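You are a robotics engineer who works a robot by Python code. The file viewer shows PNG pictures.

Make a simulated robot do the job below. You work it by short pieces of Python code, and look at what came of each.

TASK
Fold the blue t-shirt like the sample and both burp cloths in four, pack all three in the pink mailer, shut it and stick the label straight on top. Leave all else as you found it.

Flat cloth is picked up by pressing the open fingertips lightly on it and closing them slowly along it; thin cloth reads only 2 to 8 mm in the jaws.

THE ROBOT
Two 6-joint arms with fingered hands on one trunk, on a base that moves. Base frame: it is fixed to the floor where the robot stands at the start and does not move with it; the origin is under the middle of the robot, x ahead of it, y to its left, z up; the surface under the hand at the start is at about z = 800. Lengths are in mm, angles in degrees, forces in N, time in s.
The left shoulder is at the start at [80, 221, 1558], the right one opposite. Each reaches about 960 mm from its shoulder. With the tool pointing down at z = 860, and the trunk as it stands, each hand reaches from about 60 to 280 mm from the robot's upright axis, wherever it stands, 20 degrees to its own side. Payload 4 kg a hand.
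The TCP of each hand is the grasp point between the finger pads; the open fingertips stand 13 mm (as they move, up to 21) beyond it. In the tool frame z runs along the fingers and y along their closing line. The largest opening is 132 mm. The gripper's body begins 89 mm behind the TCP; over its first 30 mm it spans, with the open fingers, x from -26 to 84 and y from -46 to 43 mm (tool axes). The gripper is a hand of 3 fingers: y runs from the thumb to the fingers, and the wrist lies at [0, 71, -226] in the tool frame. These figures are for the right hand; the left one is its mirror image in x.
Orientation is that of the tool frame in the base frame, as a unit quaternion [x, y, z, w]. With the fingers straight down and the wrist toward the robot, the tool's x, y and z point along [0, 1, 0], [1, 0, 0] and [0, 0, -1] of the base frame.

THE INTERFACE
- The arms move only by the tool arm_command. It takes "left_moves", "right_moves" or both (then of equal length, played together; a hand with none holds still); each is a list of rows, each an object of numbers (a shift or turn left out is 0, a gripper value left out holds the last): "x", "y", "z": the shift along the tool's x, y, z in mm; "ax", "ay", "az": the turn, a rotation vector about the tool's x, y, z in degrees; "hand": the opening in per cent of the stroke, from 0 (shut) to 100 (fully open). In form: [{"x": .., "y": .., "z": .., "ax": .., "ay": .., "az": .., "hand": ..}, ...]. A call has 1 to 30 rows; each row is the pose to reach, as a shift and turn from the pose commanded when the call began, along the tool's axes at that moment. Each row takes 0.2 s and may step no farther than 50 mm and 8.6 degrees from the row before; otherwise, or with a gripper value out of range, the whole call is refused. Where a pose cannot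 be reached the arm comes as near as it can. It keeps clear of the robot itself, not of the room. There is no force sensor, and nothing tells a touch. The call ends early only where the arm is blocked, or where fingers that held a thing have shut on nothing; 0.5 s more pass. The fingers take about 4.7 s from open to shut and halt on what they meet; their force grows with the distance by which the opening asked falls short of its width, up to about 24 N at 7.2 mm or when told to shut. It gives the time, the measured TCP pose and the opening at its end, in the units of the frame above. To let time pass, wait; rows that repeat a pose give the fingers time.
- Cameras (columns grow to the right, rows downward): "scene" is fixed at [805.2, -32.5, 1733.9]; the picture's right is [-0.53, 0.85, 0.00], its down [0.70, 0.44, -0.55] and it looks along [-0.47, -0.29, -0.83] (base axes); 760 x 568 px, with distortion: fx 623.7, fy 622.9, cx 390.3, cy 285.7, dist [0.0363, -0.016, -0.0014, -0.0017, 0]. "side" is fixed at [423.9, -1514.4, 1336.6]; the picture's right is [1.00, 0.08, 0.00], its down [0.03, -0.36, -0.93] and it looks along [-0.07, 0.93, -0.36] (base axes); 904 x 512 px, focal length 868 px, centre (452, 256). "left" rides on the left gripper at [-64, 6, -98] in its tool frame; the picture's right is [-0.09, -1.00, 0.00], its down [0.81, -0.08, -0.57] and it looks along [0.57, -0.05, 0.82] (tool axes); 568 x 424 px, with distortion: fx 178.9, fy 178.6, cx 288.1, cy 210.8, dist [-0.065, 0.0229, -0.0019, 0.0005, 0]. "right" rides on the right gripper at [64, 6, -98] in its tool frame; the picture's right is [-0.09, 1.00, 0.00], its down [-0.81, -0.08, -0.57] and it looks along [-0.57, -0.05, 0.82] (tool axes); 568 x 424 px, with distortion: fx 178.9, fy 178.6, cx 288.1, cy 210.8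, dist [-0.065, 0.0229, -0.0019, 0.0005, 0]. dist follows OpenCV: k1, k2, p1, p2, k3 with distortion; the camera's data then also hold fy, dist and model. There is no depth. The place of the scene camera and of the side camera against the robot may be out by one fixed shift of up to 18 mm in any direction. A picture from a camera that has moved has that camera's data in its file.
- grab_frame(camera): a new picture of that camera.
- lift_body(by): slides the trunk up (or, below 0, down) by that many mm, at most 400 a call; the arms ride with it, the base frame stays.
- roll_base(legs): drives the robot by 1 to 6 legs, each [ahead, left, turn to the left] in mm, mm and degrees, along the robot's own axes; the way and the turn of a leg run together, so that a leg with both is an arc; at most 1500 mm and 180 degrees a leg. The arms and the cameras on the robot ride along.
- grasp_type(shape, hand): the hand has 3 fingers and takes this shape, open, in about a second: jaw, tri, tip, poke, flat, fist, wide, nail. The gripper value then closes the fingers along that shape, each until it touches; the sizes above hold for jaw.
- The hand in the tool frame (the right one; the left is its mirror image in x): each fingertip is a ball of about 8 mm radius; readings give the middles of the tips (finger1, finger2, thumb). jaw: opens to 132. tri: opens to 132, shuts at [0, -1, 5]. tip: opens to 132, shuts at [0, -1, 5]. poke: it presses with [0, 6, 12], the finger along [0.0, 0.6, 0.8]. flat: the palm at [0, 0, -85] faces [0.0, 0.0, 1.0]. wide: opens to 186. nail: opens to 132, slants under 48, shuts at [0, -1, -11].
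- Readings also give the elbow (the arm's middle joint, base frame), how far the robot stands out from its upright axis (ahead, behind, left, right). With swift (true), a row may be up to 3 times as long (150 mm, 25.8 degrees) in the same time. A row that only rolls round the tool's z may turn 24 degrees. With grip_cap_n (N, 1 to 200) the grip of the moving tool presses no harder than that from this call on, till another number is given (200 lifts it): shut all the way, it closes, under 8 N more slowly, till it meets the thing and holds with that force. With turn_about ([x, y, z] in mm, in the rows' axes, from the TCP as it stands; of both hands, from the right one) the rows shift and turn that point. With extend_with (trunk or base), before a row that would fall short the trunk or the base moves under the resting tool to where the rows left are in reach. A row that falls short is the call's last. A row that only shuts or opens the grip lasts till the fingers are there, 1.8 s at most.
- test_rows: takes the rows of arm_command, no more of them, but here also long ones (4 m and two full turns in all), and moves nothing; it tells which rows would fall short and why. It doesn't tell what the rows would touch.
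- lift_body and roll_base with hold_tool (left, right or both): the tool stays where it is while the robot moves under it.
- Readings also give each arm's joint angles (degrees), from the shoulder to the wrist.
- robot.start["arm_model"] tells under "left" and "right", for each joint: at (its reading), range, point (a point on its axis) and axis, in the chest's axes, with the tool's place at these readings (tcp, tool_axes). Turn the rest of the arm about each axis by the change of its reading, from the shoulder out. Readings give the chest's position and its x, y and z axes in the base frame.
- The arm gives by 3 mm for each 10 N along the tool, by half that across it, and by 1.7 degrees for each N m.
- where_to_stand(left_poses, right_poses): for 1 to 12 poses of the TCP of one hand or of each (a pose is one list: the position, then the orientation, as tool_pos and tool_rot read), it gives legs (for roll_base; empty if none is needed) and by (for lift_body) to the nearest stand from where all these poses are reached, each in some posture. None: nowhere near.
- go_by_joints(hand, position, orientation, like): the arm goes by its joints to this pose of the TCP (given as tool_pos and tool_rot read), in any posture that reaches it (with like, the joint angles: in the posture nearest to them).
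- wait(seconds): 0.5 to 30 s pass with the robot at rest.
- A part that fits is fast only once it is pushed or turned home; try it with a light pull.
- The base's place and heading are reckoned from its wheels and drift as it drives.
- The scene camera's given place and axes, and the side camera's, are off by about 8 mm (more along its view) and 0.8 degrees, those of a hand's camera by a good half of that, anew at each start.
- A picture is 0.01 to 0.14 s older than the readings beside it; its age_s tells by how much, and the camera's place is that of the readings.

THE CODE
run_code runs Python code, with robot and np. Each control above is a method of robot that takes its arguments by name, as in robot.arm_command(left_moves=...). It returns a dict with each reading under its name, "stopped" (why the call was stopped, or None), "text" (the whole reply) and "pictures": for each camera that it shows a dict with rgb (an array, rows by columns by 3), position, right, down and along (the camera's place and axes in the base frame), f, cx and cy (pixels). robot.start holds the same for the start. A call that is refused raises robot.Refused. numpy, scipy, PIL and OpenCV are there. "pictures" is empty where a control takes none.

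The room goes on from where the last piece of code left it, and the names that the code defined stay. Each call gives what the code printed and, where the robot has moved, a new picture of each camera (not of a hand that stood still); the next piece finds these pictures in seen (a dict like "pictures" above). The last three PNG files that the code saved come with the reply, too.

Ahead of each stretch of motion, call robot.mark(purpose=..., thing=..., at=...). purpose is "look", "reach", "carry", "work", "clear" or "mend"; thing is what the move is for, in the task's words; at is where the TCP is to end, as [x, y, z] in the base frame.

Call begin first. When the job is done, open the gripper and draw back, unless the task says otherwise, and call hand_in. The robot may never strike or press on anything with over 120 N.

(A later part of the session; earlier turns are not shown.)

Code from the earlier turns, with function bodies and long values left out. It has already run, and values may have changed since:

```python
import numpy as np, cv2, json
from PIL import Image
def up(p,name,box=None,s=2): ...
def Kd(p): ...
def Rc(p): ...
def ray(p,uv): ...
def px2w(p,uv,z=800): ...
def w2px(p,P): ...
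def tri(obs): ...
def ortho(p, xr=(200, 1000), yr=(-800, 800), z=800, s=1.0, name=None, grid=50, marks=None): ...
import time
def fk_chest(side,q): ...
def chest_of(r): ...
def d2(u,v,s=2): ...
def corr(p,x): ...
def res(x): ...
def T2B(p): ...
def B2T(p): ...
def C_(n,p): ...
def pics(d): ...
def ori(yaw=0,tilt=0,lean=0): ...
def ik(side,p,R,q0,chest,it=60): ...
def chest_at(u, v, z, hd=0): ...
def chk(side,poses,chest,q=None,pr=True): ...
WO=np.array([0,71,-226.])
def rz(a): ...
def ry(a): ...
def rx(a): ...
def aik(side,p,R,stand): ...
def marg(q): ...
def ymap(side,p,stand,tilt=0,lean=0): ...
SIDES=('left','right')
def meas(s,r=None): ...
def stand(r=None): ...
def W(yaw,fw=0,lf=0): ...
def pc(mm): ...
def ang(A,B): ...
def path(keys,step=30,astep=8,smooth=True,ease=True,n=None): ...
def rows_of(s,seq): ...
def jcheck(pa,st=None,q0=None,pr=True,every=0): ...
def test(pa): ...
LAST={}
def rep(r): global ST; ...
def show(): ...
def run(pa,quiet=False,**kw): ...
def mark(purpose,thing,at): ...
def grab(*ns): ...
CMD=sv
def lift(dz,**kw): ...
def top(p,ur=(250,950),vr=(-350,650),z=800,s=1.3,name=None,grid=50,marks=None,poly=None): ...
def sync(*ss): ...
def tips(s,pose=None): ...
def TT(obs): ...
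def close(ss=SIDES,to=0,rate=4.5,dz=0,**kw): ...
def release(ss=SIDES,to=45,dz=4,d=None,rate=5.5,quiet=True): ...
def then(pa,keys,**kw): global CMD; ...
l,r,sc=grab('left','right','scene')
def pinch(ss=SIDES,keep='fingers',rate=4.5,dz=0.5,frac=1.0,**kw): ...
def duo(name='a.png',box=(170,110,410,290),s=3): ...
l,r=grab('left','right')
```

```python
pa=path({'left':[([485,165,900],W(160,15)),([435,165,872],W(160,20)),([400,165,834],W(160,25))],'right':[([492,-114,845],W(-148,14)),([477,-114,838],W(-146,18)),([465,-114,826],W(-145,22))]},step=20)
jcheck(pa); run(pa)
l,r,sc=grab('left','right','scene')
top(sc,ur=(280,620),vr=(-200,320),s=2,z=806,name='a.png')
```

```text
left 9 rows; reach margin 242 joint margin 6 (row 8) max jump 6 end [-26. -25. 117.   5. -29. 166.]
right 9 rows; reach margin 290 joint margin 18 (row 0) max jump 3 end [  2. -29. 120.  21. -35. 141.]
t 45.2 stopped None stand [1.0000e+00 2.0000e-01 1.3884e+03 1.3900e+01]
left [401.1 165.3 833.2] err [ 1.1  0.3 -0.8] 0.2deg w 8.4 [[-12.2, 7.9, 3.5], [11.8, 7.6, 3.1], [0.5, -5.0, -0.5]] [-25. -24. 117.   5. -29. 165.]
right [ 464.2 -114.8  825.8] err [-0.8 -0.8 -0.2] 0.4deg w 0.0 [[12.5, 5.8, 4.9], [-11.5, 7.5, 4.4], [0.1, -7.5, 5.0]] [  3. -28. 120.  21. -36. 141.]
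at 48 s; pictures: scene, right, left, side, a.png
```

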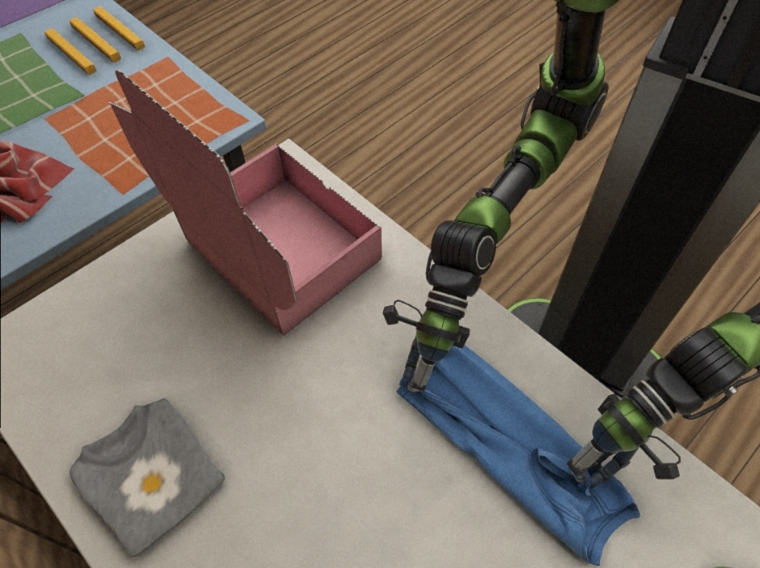

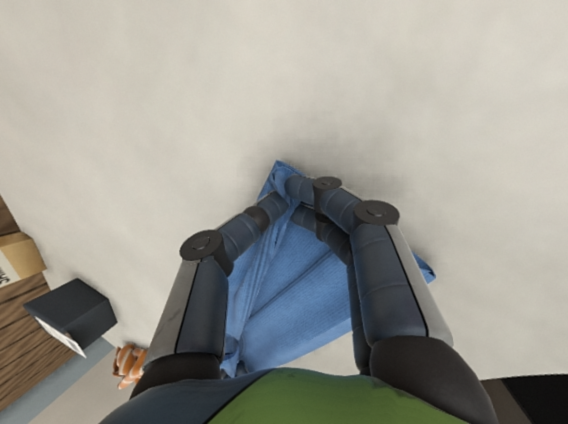

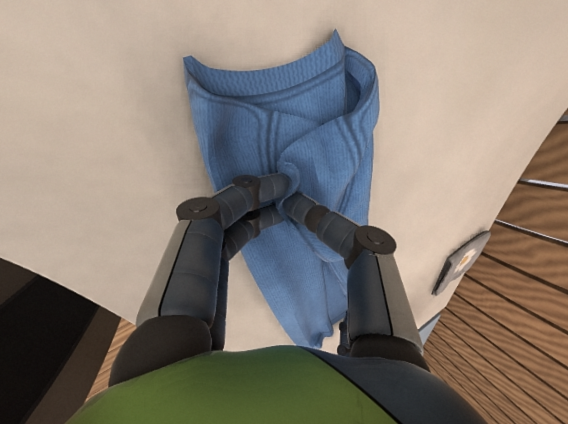

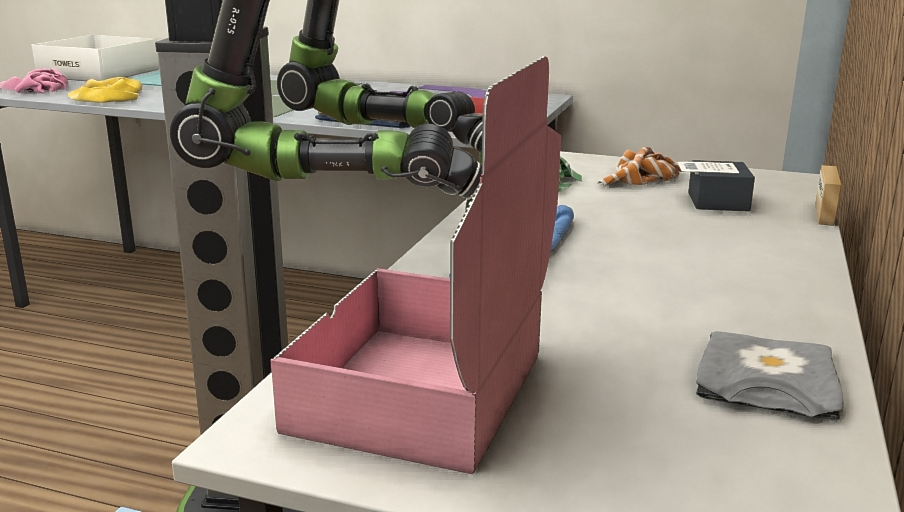

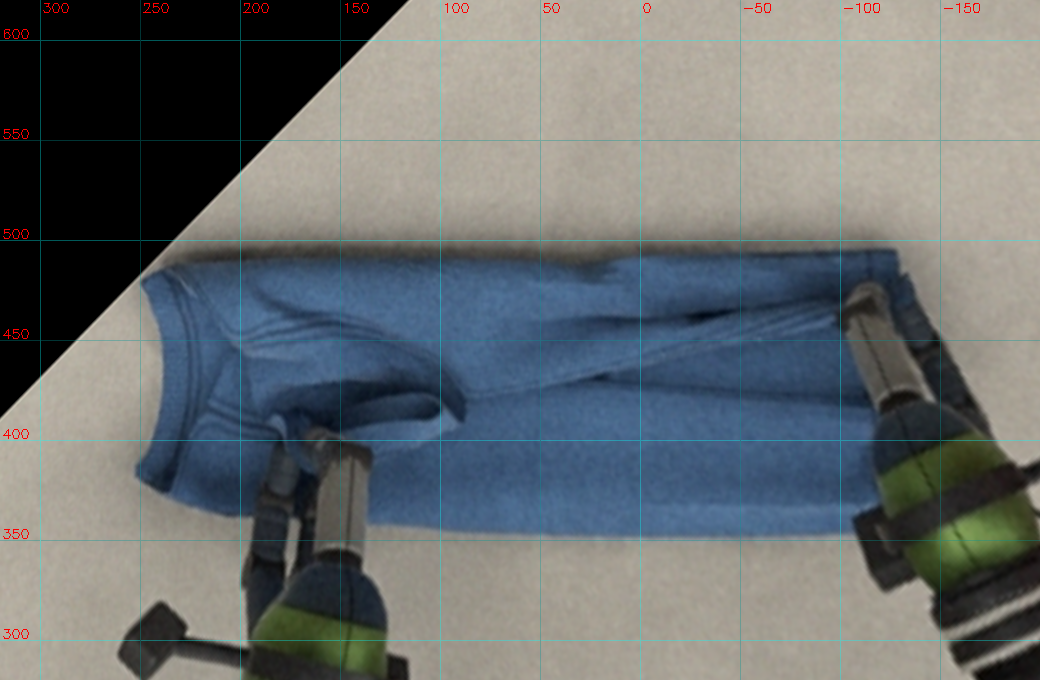

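```python
run(path({'left':[([422,165,838],W(160,30))],'right':[([481,-114,824],W(-145,28))]},step=10))
l,r,sc=grab('left','right','scene')
top(sc,ur=(280,620),vr=(-200,320),s=2,z=806,name='a.png'); duo('b.png',box=(150,60,430,340),s=2.5)
```

```text
t 52.5 stopped None stand [1.0000e+00 2.0000e-01 1.3884e+03 1.3900e+01]
left [423.  165.1 836.7] err [ 1.   0.1 -1.3] 0.2deg w 8.4 [[-12.2, 7.9, 3.5], [11.8, 7.6, 3.1], [0.5, -5.0, -0.5]] [-25. -23. 114.   6. -23. 163.]
right [ 480.7 -114.2  823.1] err [-0.3 -0.2 -0.9] 0.1deg w 0.0 [[12.5, 5.8, 4.9], [-11.8, 6.6, 3.8], [0.1, -7.5, 5.0]] [  2. -28. 117.  25. -27. 135.]
at 53 s; pictures: scene, right, left, side, a.png, b.png
```

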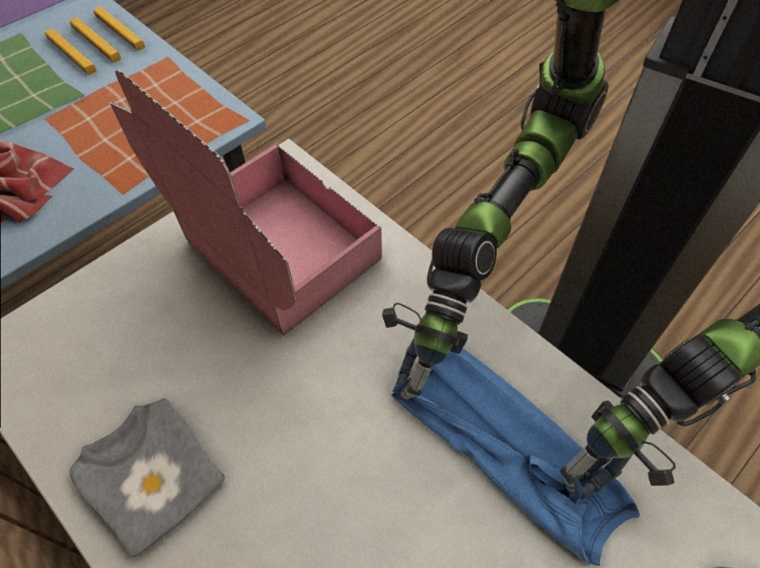

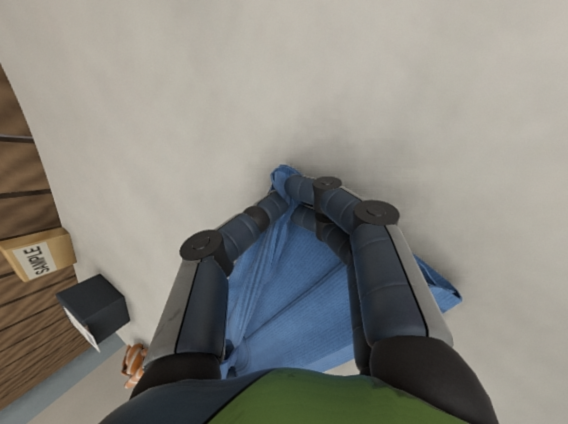

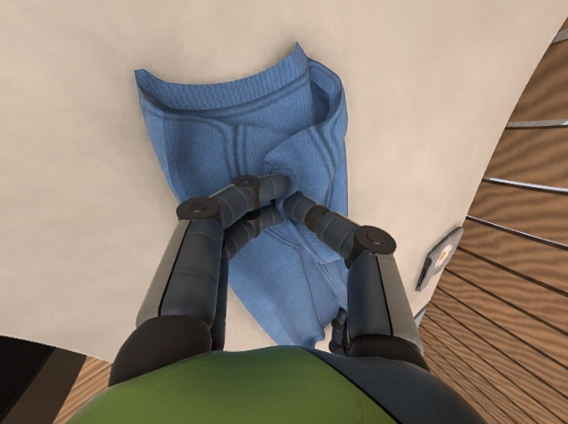

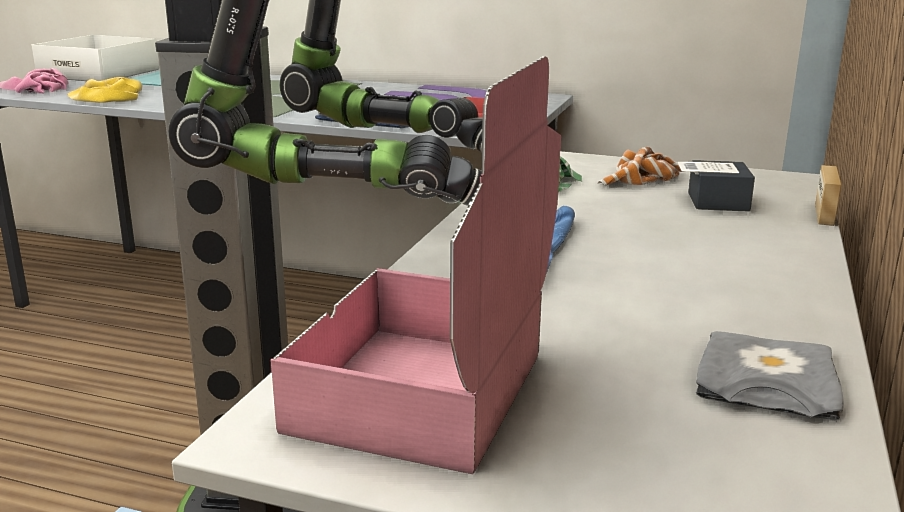

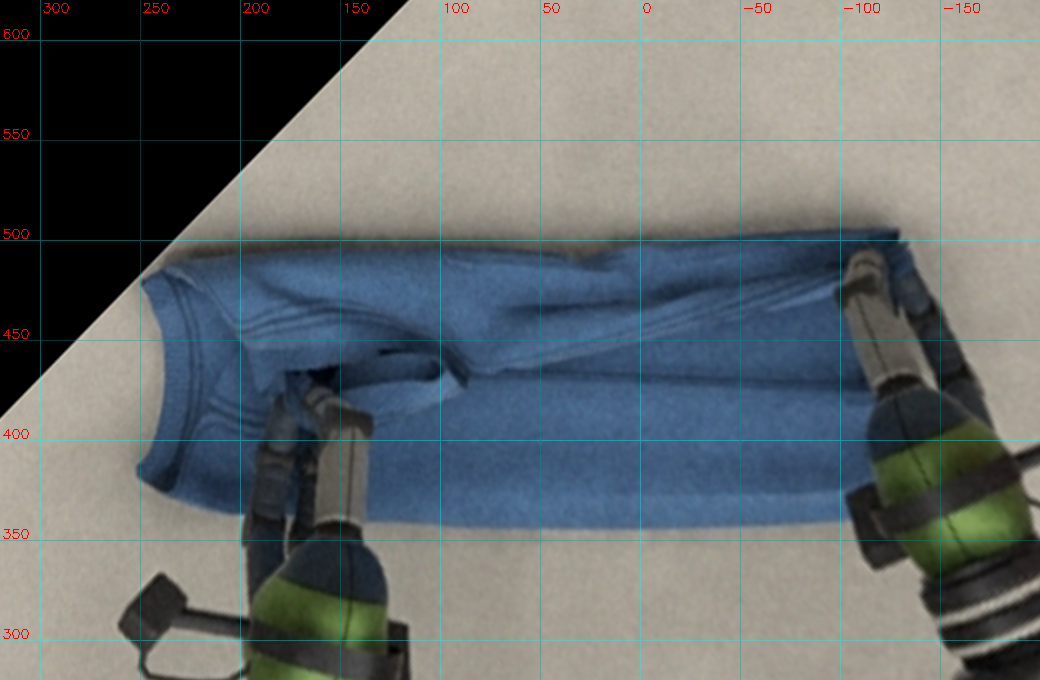

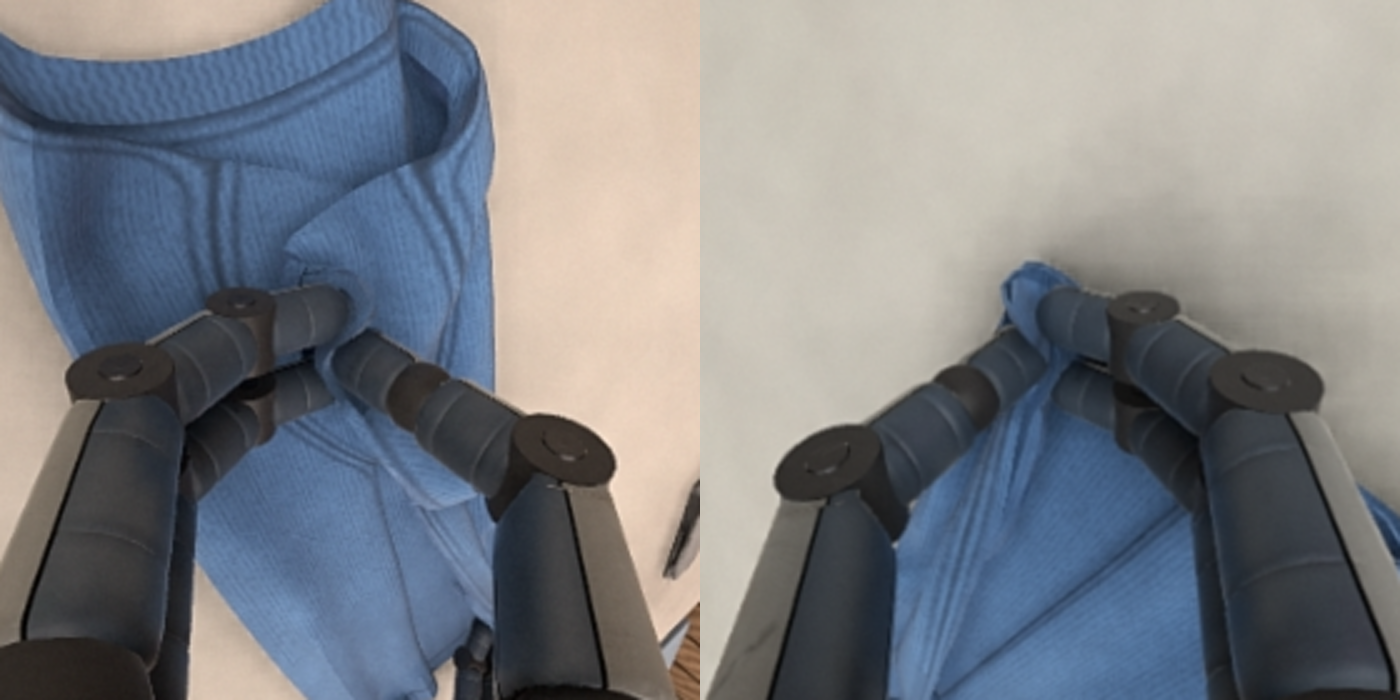

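```python
mark('clear','blue t-shirt',[385,165,900])
pa=path({'left':[([408,165,838],W(160,24),0),([392,165,838],W(160,12),pc(28)),([376,165,842],W(160,8),pc(34)),([376,168,900],W(160,8),pc(38))],
         'right':[([472,-114,824],W(-145,22),0),([457,-114,825],W(-145,10),pc(28)),([443,-114,829],W(-145,6),pc(34)),([440,-114,890],W(-145,6),pc(38))]},step=7,astep=2.5,smooth=False,ease=False)
for s in pa: # quicker lift at the end
    lo=[r for r in pa[s]][:11]; e=pa[s][-1]; b=lo[-1]
    pa[s]=lo+[(b[0]+(e[0]-b[0])*f,e[1],e[2]) for f in(.3,.7,1)]
print([(r[0].round(),round(r[2]*1.32)) for r in pa['left']]); jcheck(pa); run(pa)
l,r,sc=grab('left','right','scene')
top(sc,ur=(280,620),vr=(-200,320),s=2,z=808,name='a.png')
```

```text
[(array([416., 165., 838.]), 0), (array([411., 165., 838.]), 0), (array([406., 165., 838.]), 3), (array([403., 165., 838.]), 8), (array([400., 165., 838.]), 14), (array([397., 165., 838.]), 20), (array([394., 165., 838.]), 25), (array([389., 165., 839.]), 29), (array([382., 165., 840.]), 32), (array([376., 165., 842.]), 34), (array([376., 165., 849.]), 34), (array([376., 166., 864.]), 38), (array([376., 167., 885.]), 38), (array([376., 168., 900.]), 38)]
left 14 rows; reach margin 276 joint margin 4 (row 13) max jump 4 end [-23. -17. 130.   6. -65. 168.]
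right 14 rows; reach margin 287 joint margin 15 (row 13) max jump 4 end [  4. -22. 132.  16. -68. 153.]
t 55.9 stopped None stand [1.0000e+00 2.0000e-01 1.3883e+03 1.3900e+01]
left [377.6 168.3 898.8] err [ 1.6  0.3 -1.2] 0.4deg w 35.6 [[-12.0, 25.5, 6.0], [12.0, 27.1, 5.0], [-0.3, -27.4, 3.9]] [-23. -17. 129.   7. -65. 168.]
right [ 440.9 -114.6  889.2] err [ 0.9 -0.6 -0.8] 0.2deg w 38.8 [[12.2, 26.6, 5.4], [-12.5, 26.6, 5.3], [0.0, -28.0, 4.3]] [  4. -22. 132.  16. -68. 153.]
at 56 s; pictures: scene, right, left, side, a.png
```

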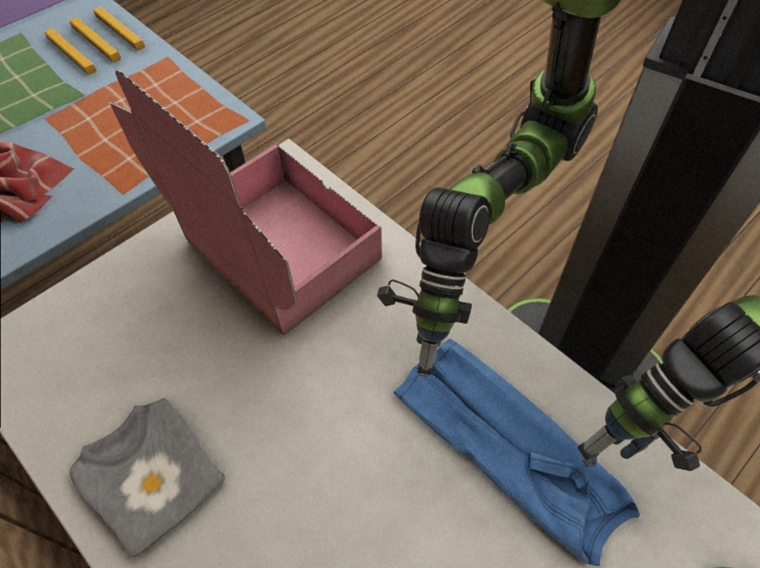

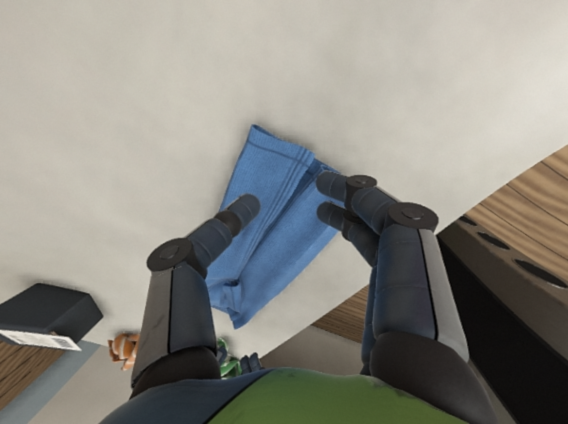

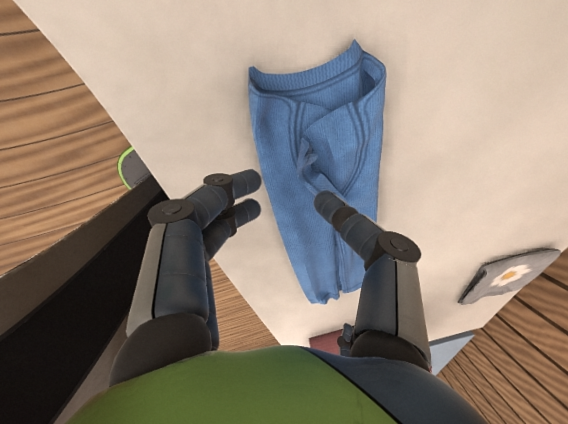

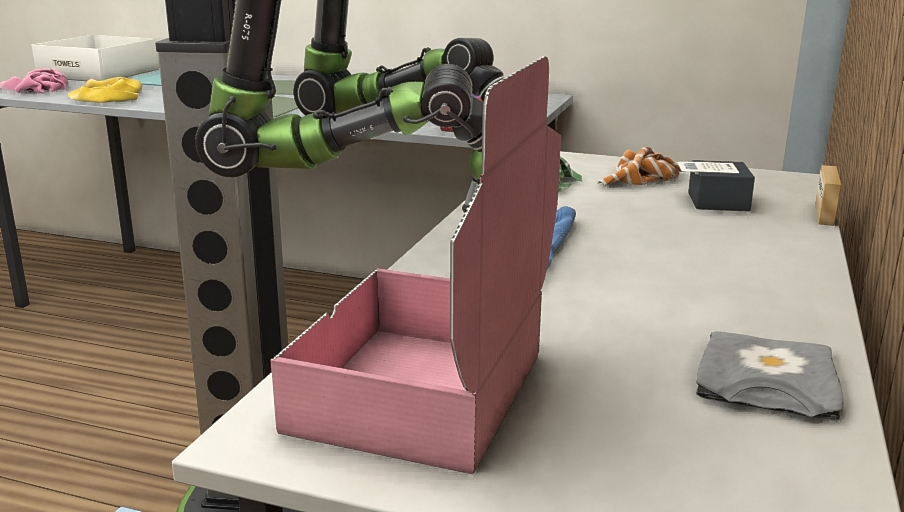

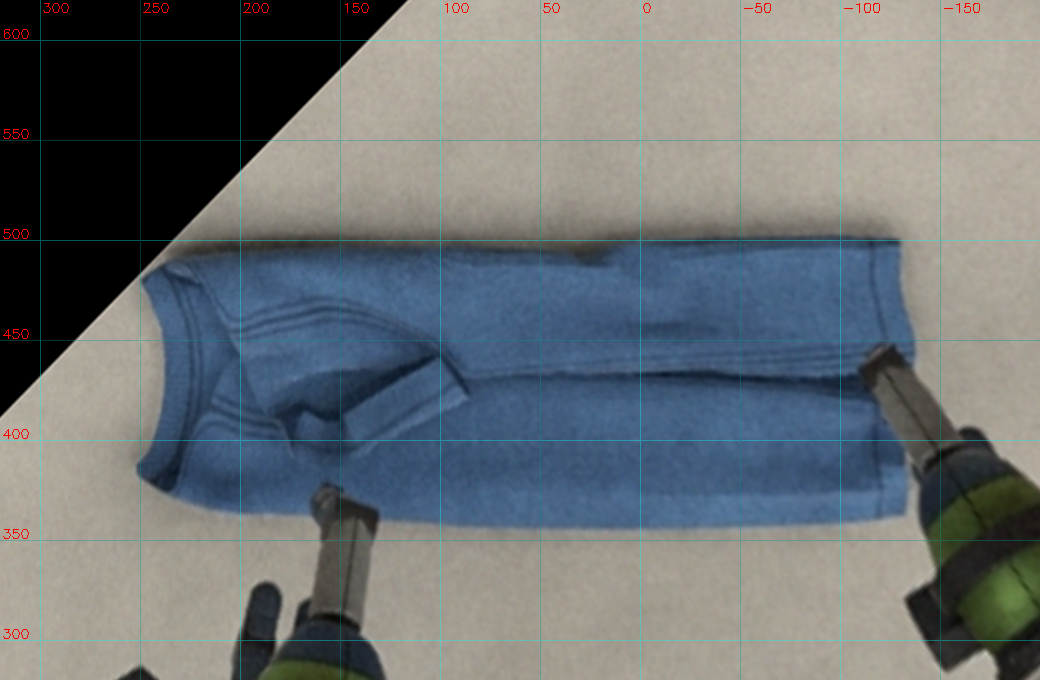

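```python
up(l,'a.png',box=(220,30,420,310),s=4); up(sc,'b.png',box=(490,420,660,568),s=6)
print(TT([(l,(250,67)),(sc,(639,515))]),TT([(l,(356,40)),(sc,(598,563))]))
st=stand()
for p in [(385,215,818),(385,50,985),(385,-115,835),(478,215,818),(478,50,985),(478,-115,835)]:
    print(p,ymap('left',p,st),'|',ymap('right',p,st))
```

```text
(array([380.9, 254.5, 802.3]), [2.6, 2.6]) (array([476.2, 250.8, 802.4]), [2.9, 2.9])
(385, 215, 818) xaBBBB Bxxxxx xxxxxB BBBBBa  | BBBaxa BBBBBB xxxxxx xxxBBB 
(385, 50, 985) BBBxxx xxxxxx xxxxxx BBBaxa  | BBaxaB BBxxxx xxxxxx xxxxxB 
(385, -115, 835) BBBBBx xxxxxx xxBBBB BBaxaB  | axaBBB BBxxxx xxxxxx xBBBBB 
(478, 215, 818) xaBBBB BBxxxx xxxxxB BBBBBa  | BBaxaB BBBBBB xxxxxx xBBBBB 
(478, 50, 985) aBBBxx xxxxxx xxxxxx BBBaxx  | BaxxBB BBxxxx xxxxxx xxxxBB 
(478, -115, 835) BBBBBB BBa..a BBBBBB BBBxaB  | axaBBB BBxxxx xxxxxx xBBBBB
at 56 s; pictures: a.png, b.png
```

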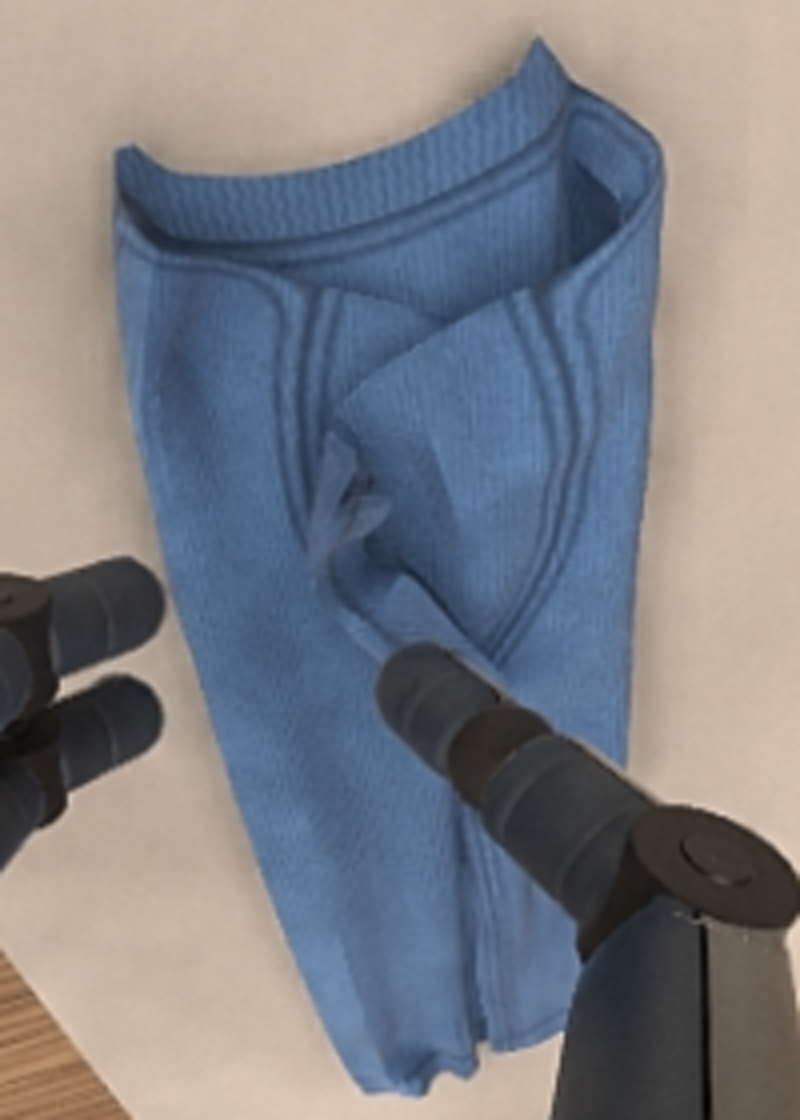

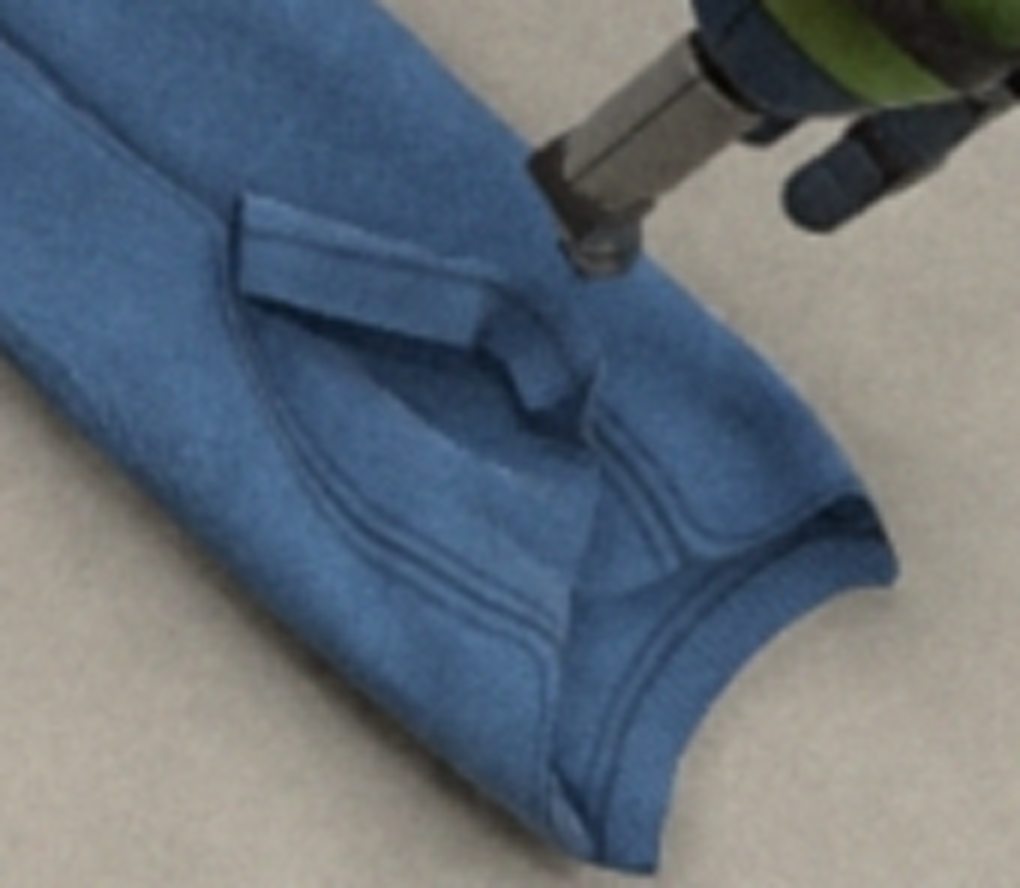

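```python
def plan(keys,frm=None,**kw):
    global CMD
    sv={s:list(CMD[s]) for s in SIDES}
    if frm:
        for s in frm: CMD[s]=list(frm[s][-1])
    try: return path(keys,**kw)
    finally: CMD=sv
def tlong(pa,every=3):
    N=len(next(iter(pa.values()))); idx=sorted(set(list(range(N-1,-1,-every))))
    r=robot.test_rows(**{s+'_moves':rows_of(s,[q[i] for i in idx]) for s,q in pa.items()}); print(idx,r['text'].split('\nleft fingertips')[0].split('\nright fingertips')[0][:900])
def cat(*ps): return {s:sum((p[s] for p in ps),[]) for s in ps[0]}
RL=W(92,-6,-5); RR=W(-92,16,-7)
p1=path({'left':[([450,225,900],W(120,0,0),pc(37)),([477,230,875],RL,pc(37))],'right':[([390,60,905],W(-115,15,0),pc(37)),([384,229,875],RR,pc(37))]},step=40)
p2=plan({'left':[([477,230,816],)],'right':[([384,229,818],)]},p1)
p3=plan({'left':[([477,175,890],W(95,-6,5)),([477,65,945],W(98,-6,15)),([477,-45,900],W(100,-6,28)),([477,-98,842],W(100,-6,35))],
         'right':[([384,175,890],W(-95,18,5)),([384,65,945],W(-100,22,15)),([384,-45,900],W(-100,22,28)),([384,-98,842],W(-100,20,35))]},p2)
al=cat(p1,p2,p3); jcheck(al,every=4); print(len(p1['left']),len(p2['left'])); tlong(al,2)
```

```text
left 0 [385. 176. 900.] [-20. -16. 128.  12. -68. 162.]
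   left 4 [441. 221. 900.] [ -7.   1. 114.  34. -91. 128.]
   left 8 [471. 229. 887.] [  -4.   12.   97.   45. -107.  107.]
   left 12 [477. 230. 816.] [  -4.   15.   81.   45. -105.   92.]
   left 16 [477. 167. 897.] [ -16.   15.   96.   36. -108.  112.]
   left 20 [477.  60. 945.] [ -34.   22.   96.   24. -108.  129.]
   left 24 [477. -49. 897.] [-49.  31.  72.   8. -96. 137.]
left 28 rows; reach margin 28 joint margin 5 (row 10) max jump 12 end [-55.  41.  44.   3. -82. 141.]
   right 0 [433. -99. 894.] [  0. -23. 133.  15. -67. 154.]
   right 4 [394.  28. 905.] [-29. -20. 132.   4. -65. 159.]
   right 8 [385. 171. 890.] [-46.  -1. 114.   1. -72. 154.]
   right 12 [384. 229. 818.] [-50.   6.  93.   1. -63. 150.]
   right 16 [384. 167. 896.] [-43.  -8. 119.  10. -62. 145.]
   right 20 [384.  60. 945.] [-25. -26. 137.  29. -56. 128.]
   right 24 [384. -49. 897.] [ 21. -34. 128.  72. -79.  81.]
right 28 rows; reach margin 174 joint margin 10 (row 21) max jump 14 end [ 40. -28. 113.  78. -98.  70.]
11 2
[1, 3, 5, 7, 9, 11, 13, 15, 17, 19, 21, 23, 25, 27] left hand would fall short: row 6, 14 (row 6: the arm would meet the other arm; short by 13.0 mm and 1.0 degrees; the last pose is in reach with the trunk moved by -150.0 mm; with extend_with the robot looks for a place from which the rows are in reach)
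right hand would fall short: row 6, 13, 14 (row 6: the arm would meet the other arm; short by 21.0 mm and 1.0 degrees; the last pose is in reach with the trunk moved by 100.0 mm; with extend_with the robot looks for a place from which the rows are in reach)
at 56 s; pictures: scene, side
```

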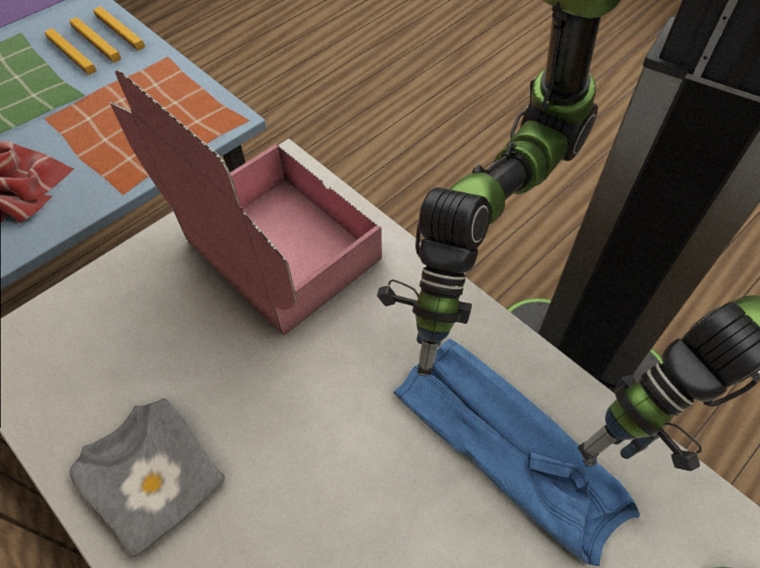

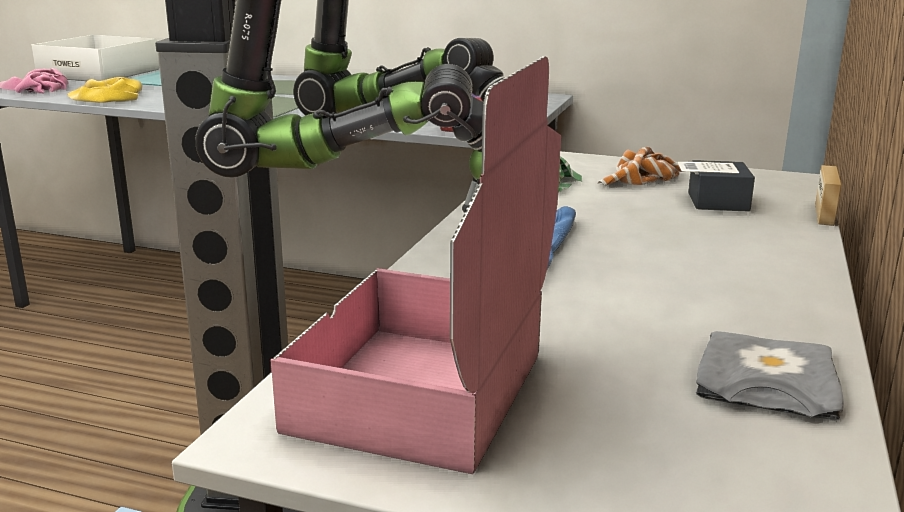

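```python
import re
def probe(L,R_,via=None):
    kw={}
    for s,x in(('left',L),('right',R_)):
        if x is not None: kw[s+'_moves']=rows_of(s,[(np.array(p,float),R,h) for p,R,h in x])
    t=robot.test_rows(**kw)['text']
    return 'ok' if 'every row is in reach' in t else ' | '.join(re.findall(r'(left|right) hand would fall short: (row [\d, ]+)\(row \d+: ([^;]*); short by ([^;]*);',t) and [' '.join(m) for m in re.findall(r'(left|right) hand would fall short: (row [\d, ]+)\(row \d+: ([^;]*); short by ([^;]*);',t)] or [t[:200]])
t0=time.time()
for fl,fr in[(-6,16),(-6,24),(-12,20),(0,25)]:
    print('start',fl,fr,probe([([477,230,880],W(92,fl,-5),28),([477,230,817],W(92,fl,-5),28)],[([384,150,900],W(-92,fr,-7),28),([384,229,818],W(-92,fr,-7),28)]))
for yl,fl,ll,yr,fr,lr in[(100,-6,25,-100,28,25),(100,-6,15,-100,25,35),(110,0,20,-100,30,35),(100,-6,25,-100,35,35),(90,0,20,-90,30,35)]:
    print('end',yl,fl,ll,yr,fr,lr,probe([([477,65,945],W(98,-6,10),0),([477,-98,842],W(yl,fl,ll),0)],[([384,65,945],W(-100,28,15),0),([384,-98,842],W(yr,fr,lr),0)]))
print(time.time()-t0)
```

```text
start -6 16 right row 2  the arm would meet the other arm 4.0 mm and 0.0 degrees
start -6 24 right row 2  the arm would meet the other arm 13.0 mm and 0.0 degrees
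start -12 20 right row 2  the arm would meet the other arm 15.0 mm and 0.0 degrees
start 0 25 right row 2  the arm would meet the other arm 6.0 mm and 0.0 degrees
end 100 -6 25 -100 28 25 right row 2  the arm would meet the robot's body 67.0 mm and 4.0 degrees
end 100 -6 15 -100 25 35 right row 2  the arm would meet the robot's body 83.0 mm and 9.0 degrees
end 110 0 20 -100 30 35 right row 2  the arm would meet the robot's body 83.0 mm and 9.0 degrees
end 100 -6 25 -100 35 35 right row 2  the arm would meet the robot's body 81.0 mm and 9.0 degrees
end 90 0 20 -90 30 35 right row 2  the arm would meet the robot's body 83.0 mm and 9.0 degrees
1.058669090270996
at 56 s; pictures: scene, side
```

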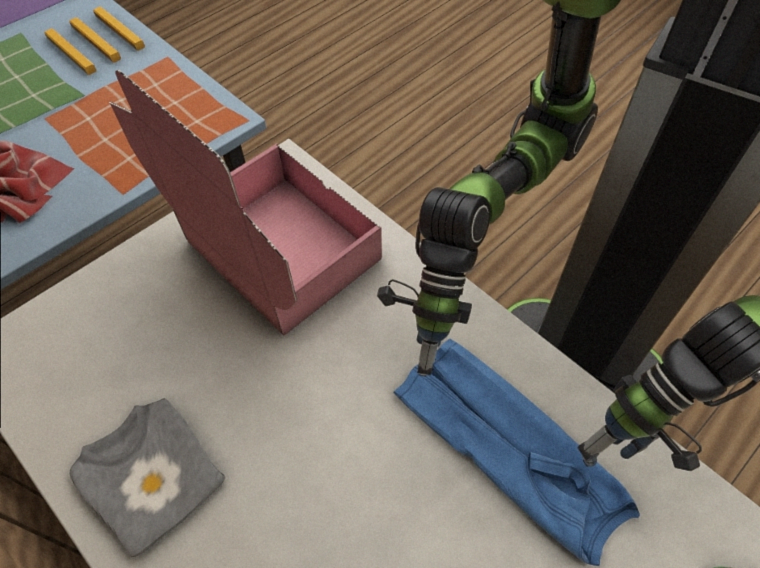

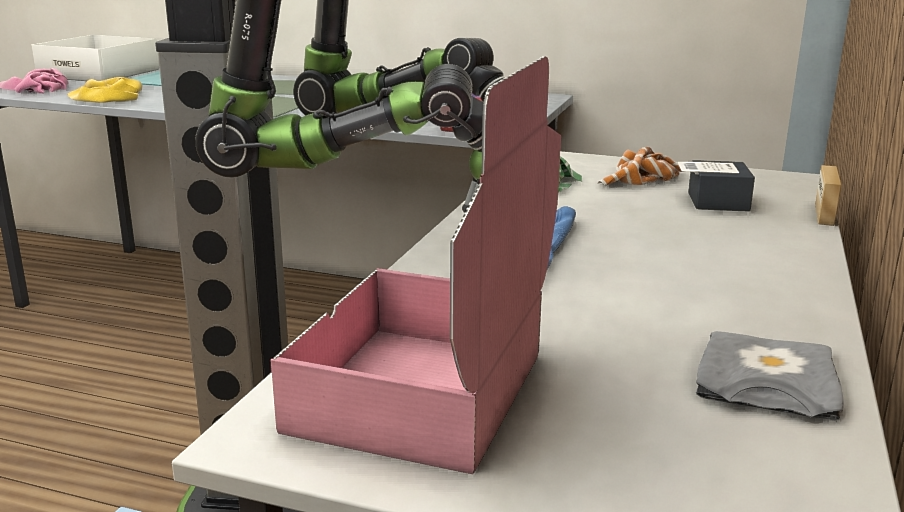

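```python
for yl,fl,yr,fr in[(115,10,-115,0),(115,16,-115,0),(115,16,-115,-5),(125,12,-120,0),(105,18,-105,0)]:
  for el,er in[(15,22),(25,25)]:
    L=[([384,229,880],W(yl,fl,-4),28),([384,229,817],W(yl,fl,-4),28),([384,175,890],W(yl,fl+5,3),0),([384,65,945],W(yl,fl+10,10),0),([384,-45,900],W(yl,fl+8,el),0),([384,-98,842],W(yl,fl+5,el),0)]
    R_=[([477,150,900],W(yr,fr,-4),28),([477,229,817],W(yr,fr,-4),28),([477,175,890],W(yr,fr,3),0),([477,65,945],W(yr,fr+3,12),0),([477,-45,900],W(yr,fr+3,er),0),([477,-98,842],W(yr,fr+3,er),0)]
    print(yl,fl,yr,fr,el,er,probe(L,R_), (R_[-1][0]+R_[-1][1]@WO).round())
```

```text
115 10 -115 0 15 22 ok [ 436. -242. 1026.]
115 10 -115 0 25 25 ok [ 436. -251. 1018.]
115 16 -115 0 15 22 ok [ 436. -242. 1026.]
115 16 -115 0 25 25 ok [ 436. -251. 1018.]
115 16 -115 -5 15 22 ok [ 454. -243. 1028.]
115 16 -115 -5 25 25 ok [ 454. -252. 1021.]
125 12 -120 0 15 22 ok [ 431. -239. 1026.]
125 12 -120 0 25 25 ok [ 431. -249. 1019.]
105 18 -105 0 15 22 ok [ 448. -246. 1025.]
105 18 -105 0 25 25 ok [ 448. -255. 1017.]
at 56 s; pictures: scene, side
```

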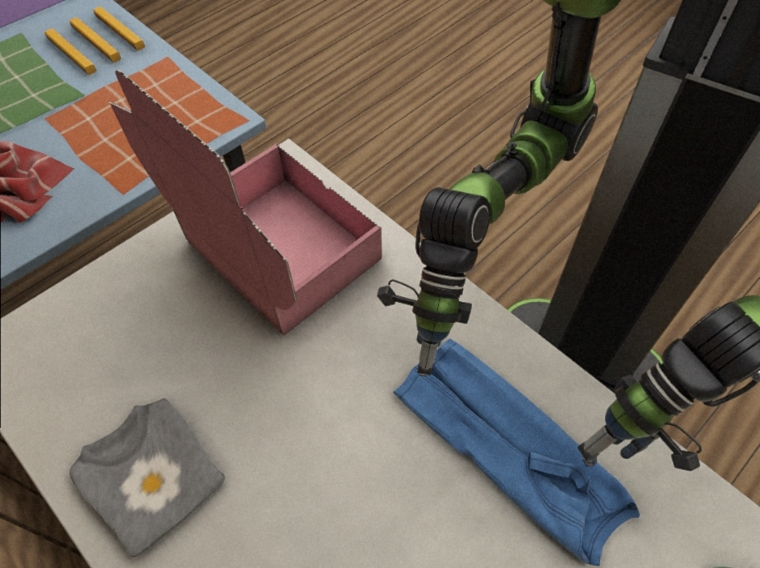

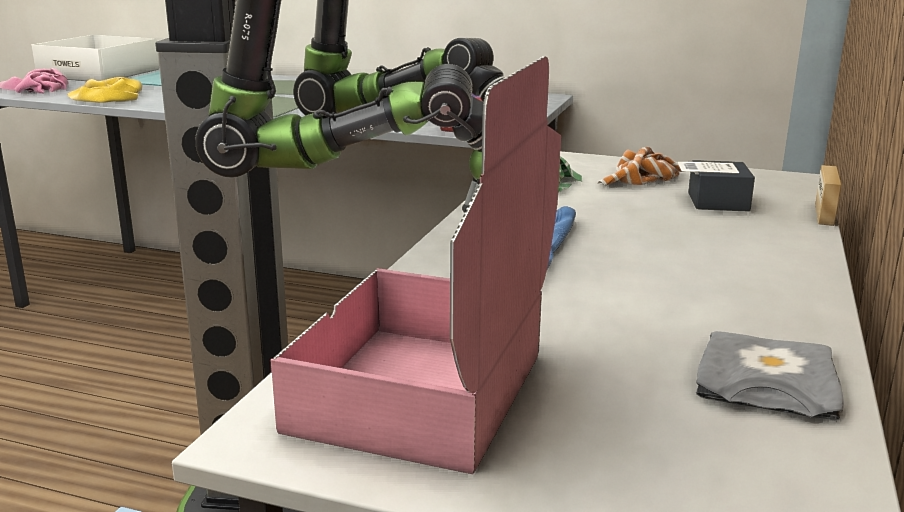

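```python
RL=W(112,9,0); RR=W(-110,0,-6)
p1=path({'left':[([376,205,895],W(135,10,0),pc(37)),([378,227,862],RL,pc(37))],'right':[([470,110,905],W(-122,3,-3),pc(37)),([477,225,862],RR,pc(37))]},step=40)
jcheck(p1); mark('reach','blue t-shirt',[477,225,813]); run(p1)
l,r=grab('left','right')
mk=tips('left')+tips('right')
top(l,ur=(320,540),vr=(130,300),s=4,z=803,name='a.png',marks=mk); top(r,ur=(320,540),vr=(130,300),s=4,z=803,name='b.png',marks=mk)
```

```text
left 10 rows; reach margin 295 joint margin 7 (row 0) max jump 8 end [ -2. -12. 120.  41. -90. 104.]
right 10 rows; reach margin 146 joint margin 9 (row 4) max jump 9 end [-36.  18.  86.  10. -72. 159.]
t 58.5 stopped None stand [1.0000e+00 2.0000e-01 1.3884e+03 1.3900e+01]
left [379.6 227.3 860.6] err [ 1.6  0.3 -1.4] 0.2deg w 35.6 [[-12.0, 25.5, 6.0], [12.0, 27.1, 5.0], [-0.3, -27.4, 3.9]] [ -3. -12. 119.  41. -89. 104.]
right [477.3 225.2 861.2] err [ 0.3  0.2 -0.8] 0.2deg w 38.8 [[12.2, 26.6, 5.4], [-12.5, 26.6, 5.3], [0.0, -28.0, 4.3]] [-36.  18.  86.  10. -72. 159.]
at 59 s; pictures: scene, right, left, side, a.png, b.png
```

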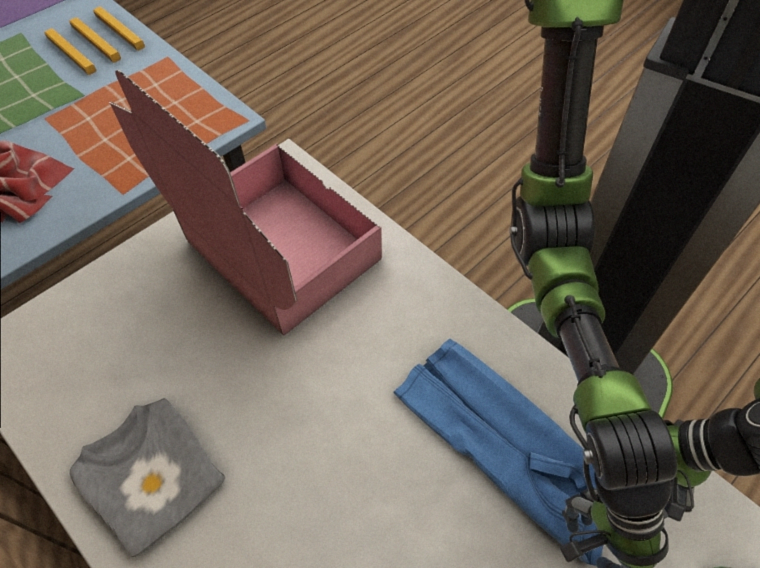

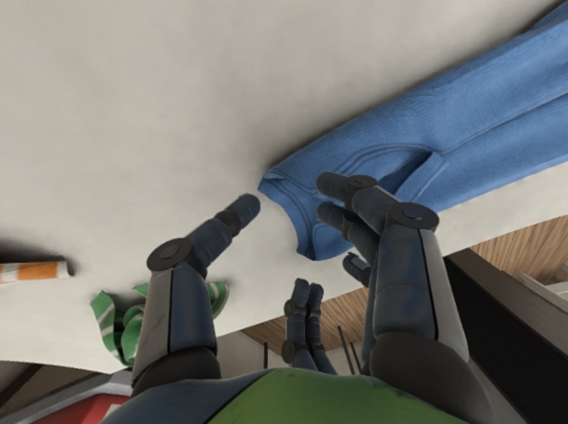

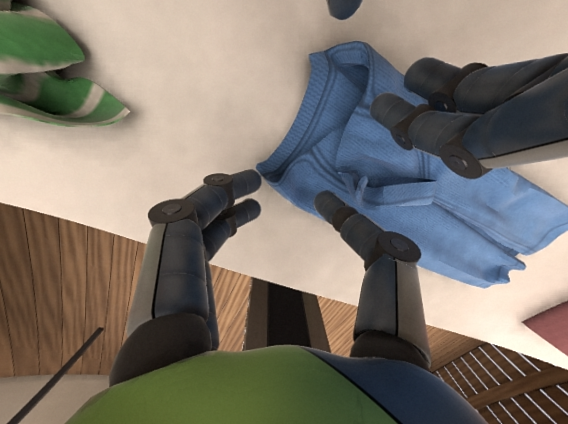

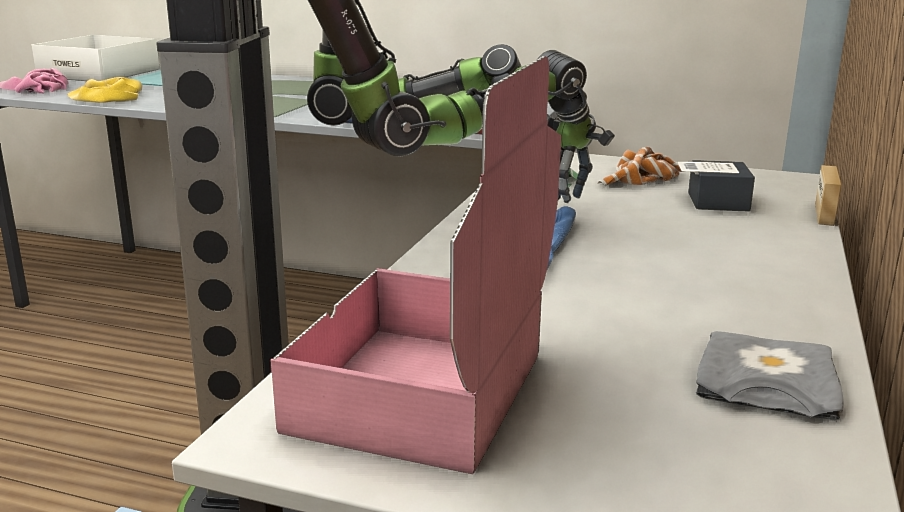

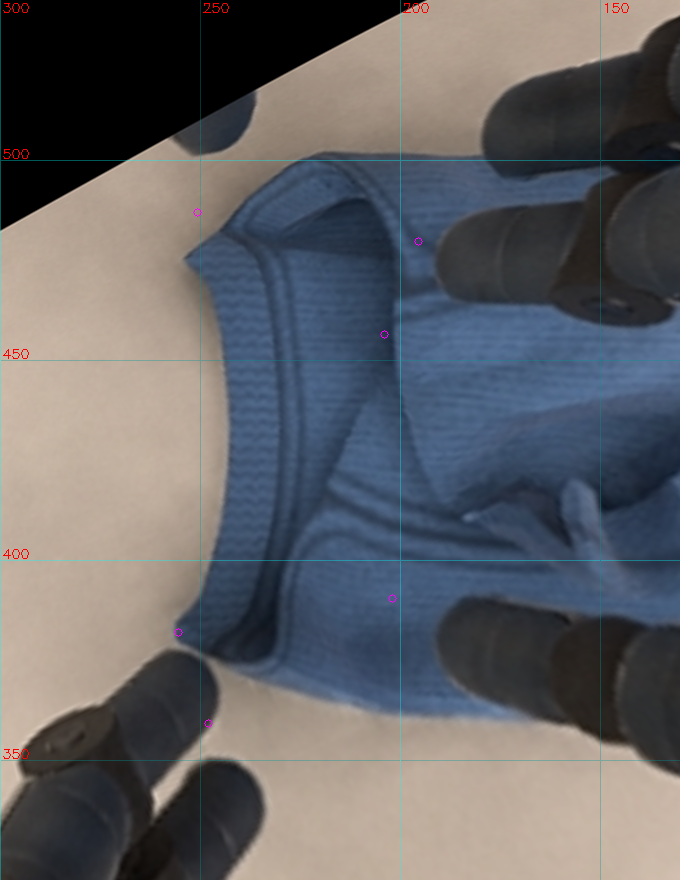

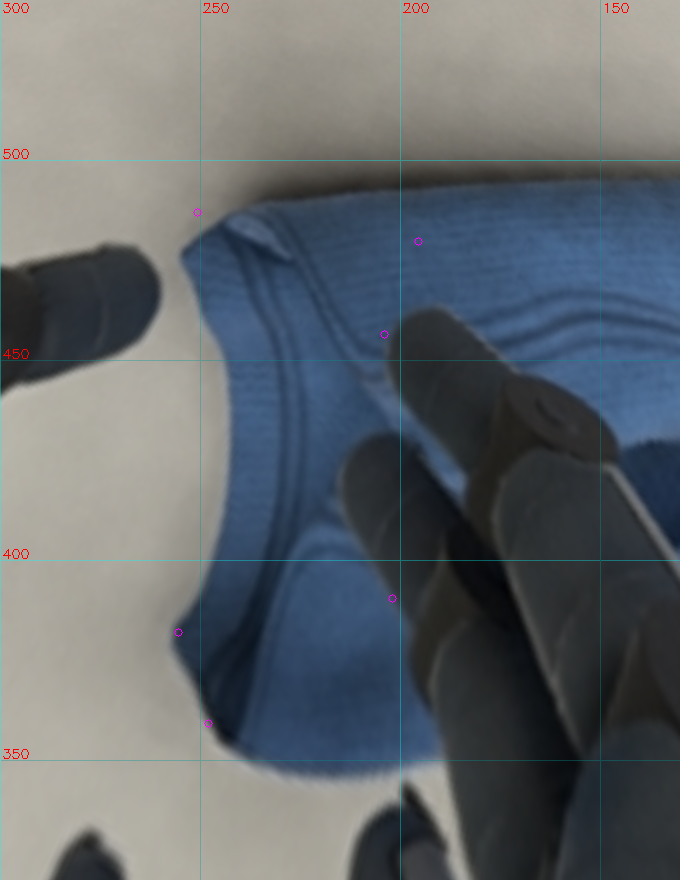

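```python
run(path({'left':[([380,227,826],),([380,227,813.5],)],'right':[([476,222,826],),([476,222,812.5],)]},step=18))
mark('work','blue t-shirt',[477,-98,842])
pinch(keep={'left':'thumb','right':'fingers'},frac=0.8)
l,r=grab('left','right'); duo(box=(170,90,410,290))
```

```text
t 60.0 stopped None stand [1.0000e+00 2.0000e-01 1.3888e+03 1.3900e+01]
left [381.8 228.3 816.8] err [1.8 1.3 3.3] 0.2deg w 36.9 [[-12.0, 25.5, 6.0], [12.0, 25.9, 3.7], [-0.3, -27.4, 3.9]] [ -3. -12. 112.  41. -84.  99.]
right [476.9 223.4 816.1] err [0.9 1.4 3.6] 0.6deg w 39.1 [[12.2, 26.6, 5.4], [-12.5, 26.6, 5.3], [0.6, -27.4, 2.9]] [-35.  17.  80.  11. -64. 157.]
t 62.6 stopped None stand [1.0000e+00 2.0000e-01 1.3884e+03 1.3900e+01]
left [386.8 214.3 814.1] err [1.3 1.  0.1] 0.1deg w 10.8 [[-12.3, 6.7, 2.5], [11.6, 7.5, 3.5], [-0.2, -6.6, -0.2]] [ -6. -12. 111.  40. -82. 101.]
right [471.8 210.1 814.7] err [0.9 1.9 1.7] 0.2deg w 9.0 [[11.6, 9.0, 4.1], [-11.5, 7.5, 2.8], [-0.1, -6.0, -0.3]] [-35.  15.  83.  11. -65. 156.]
at 63 s; pictures: scene, right, left, side, a.png
```

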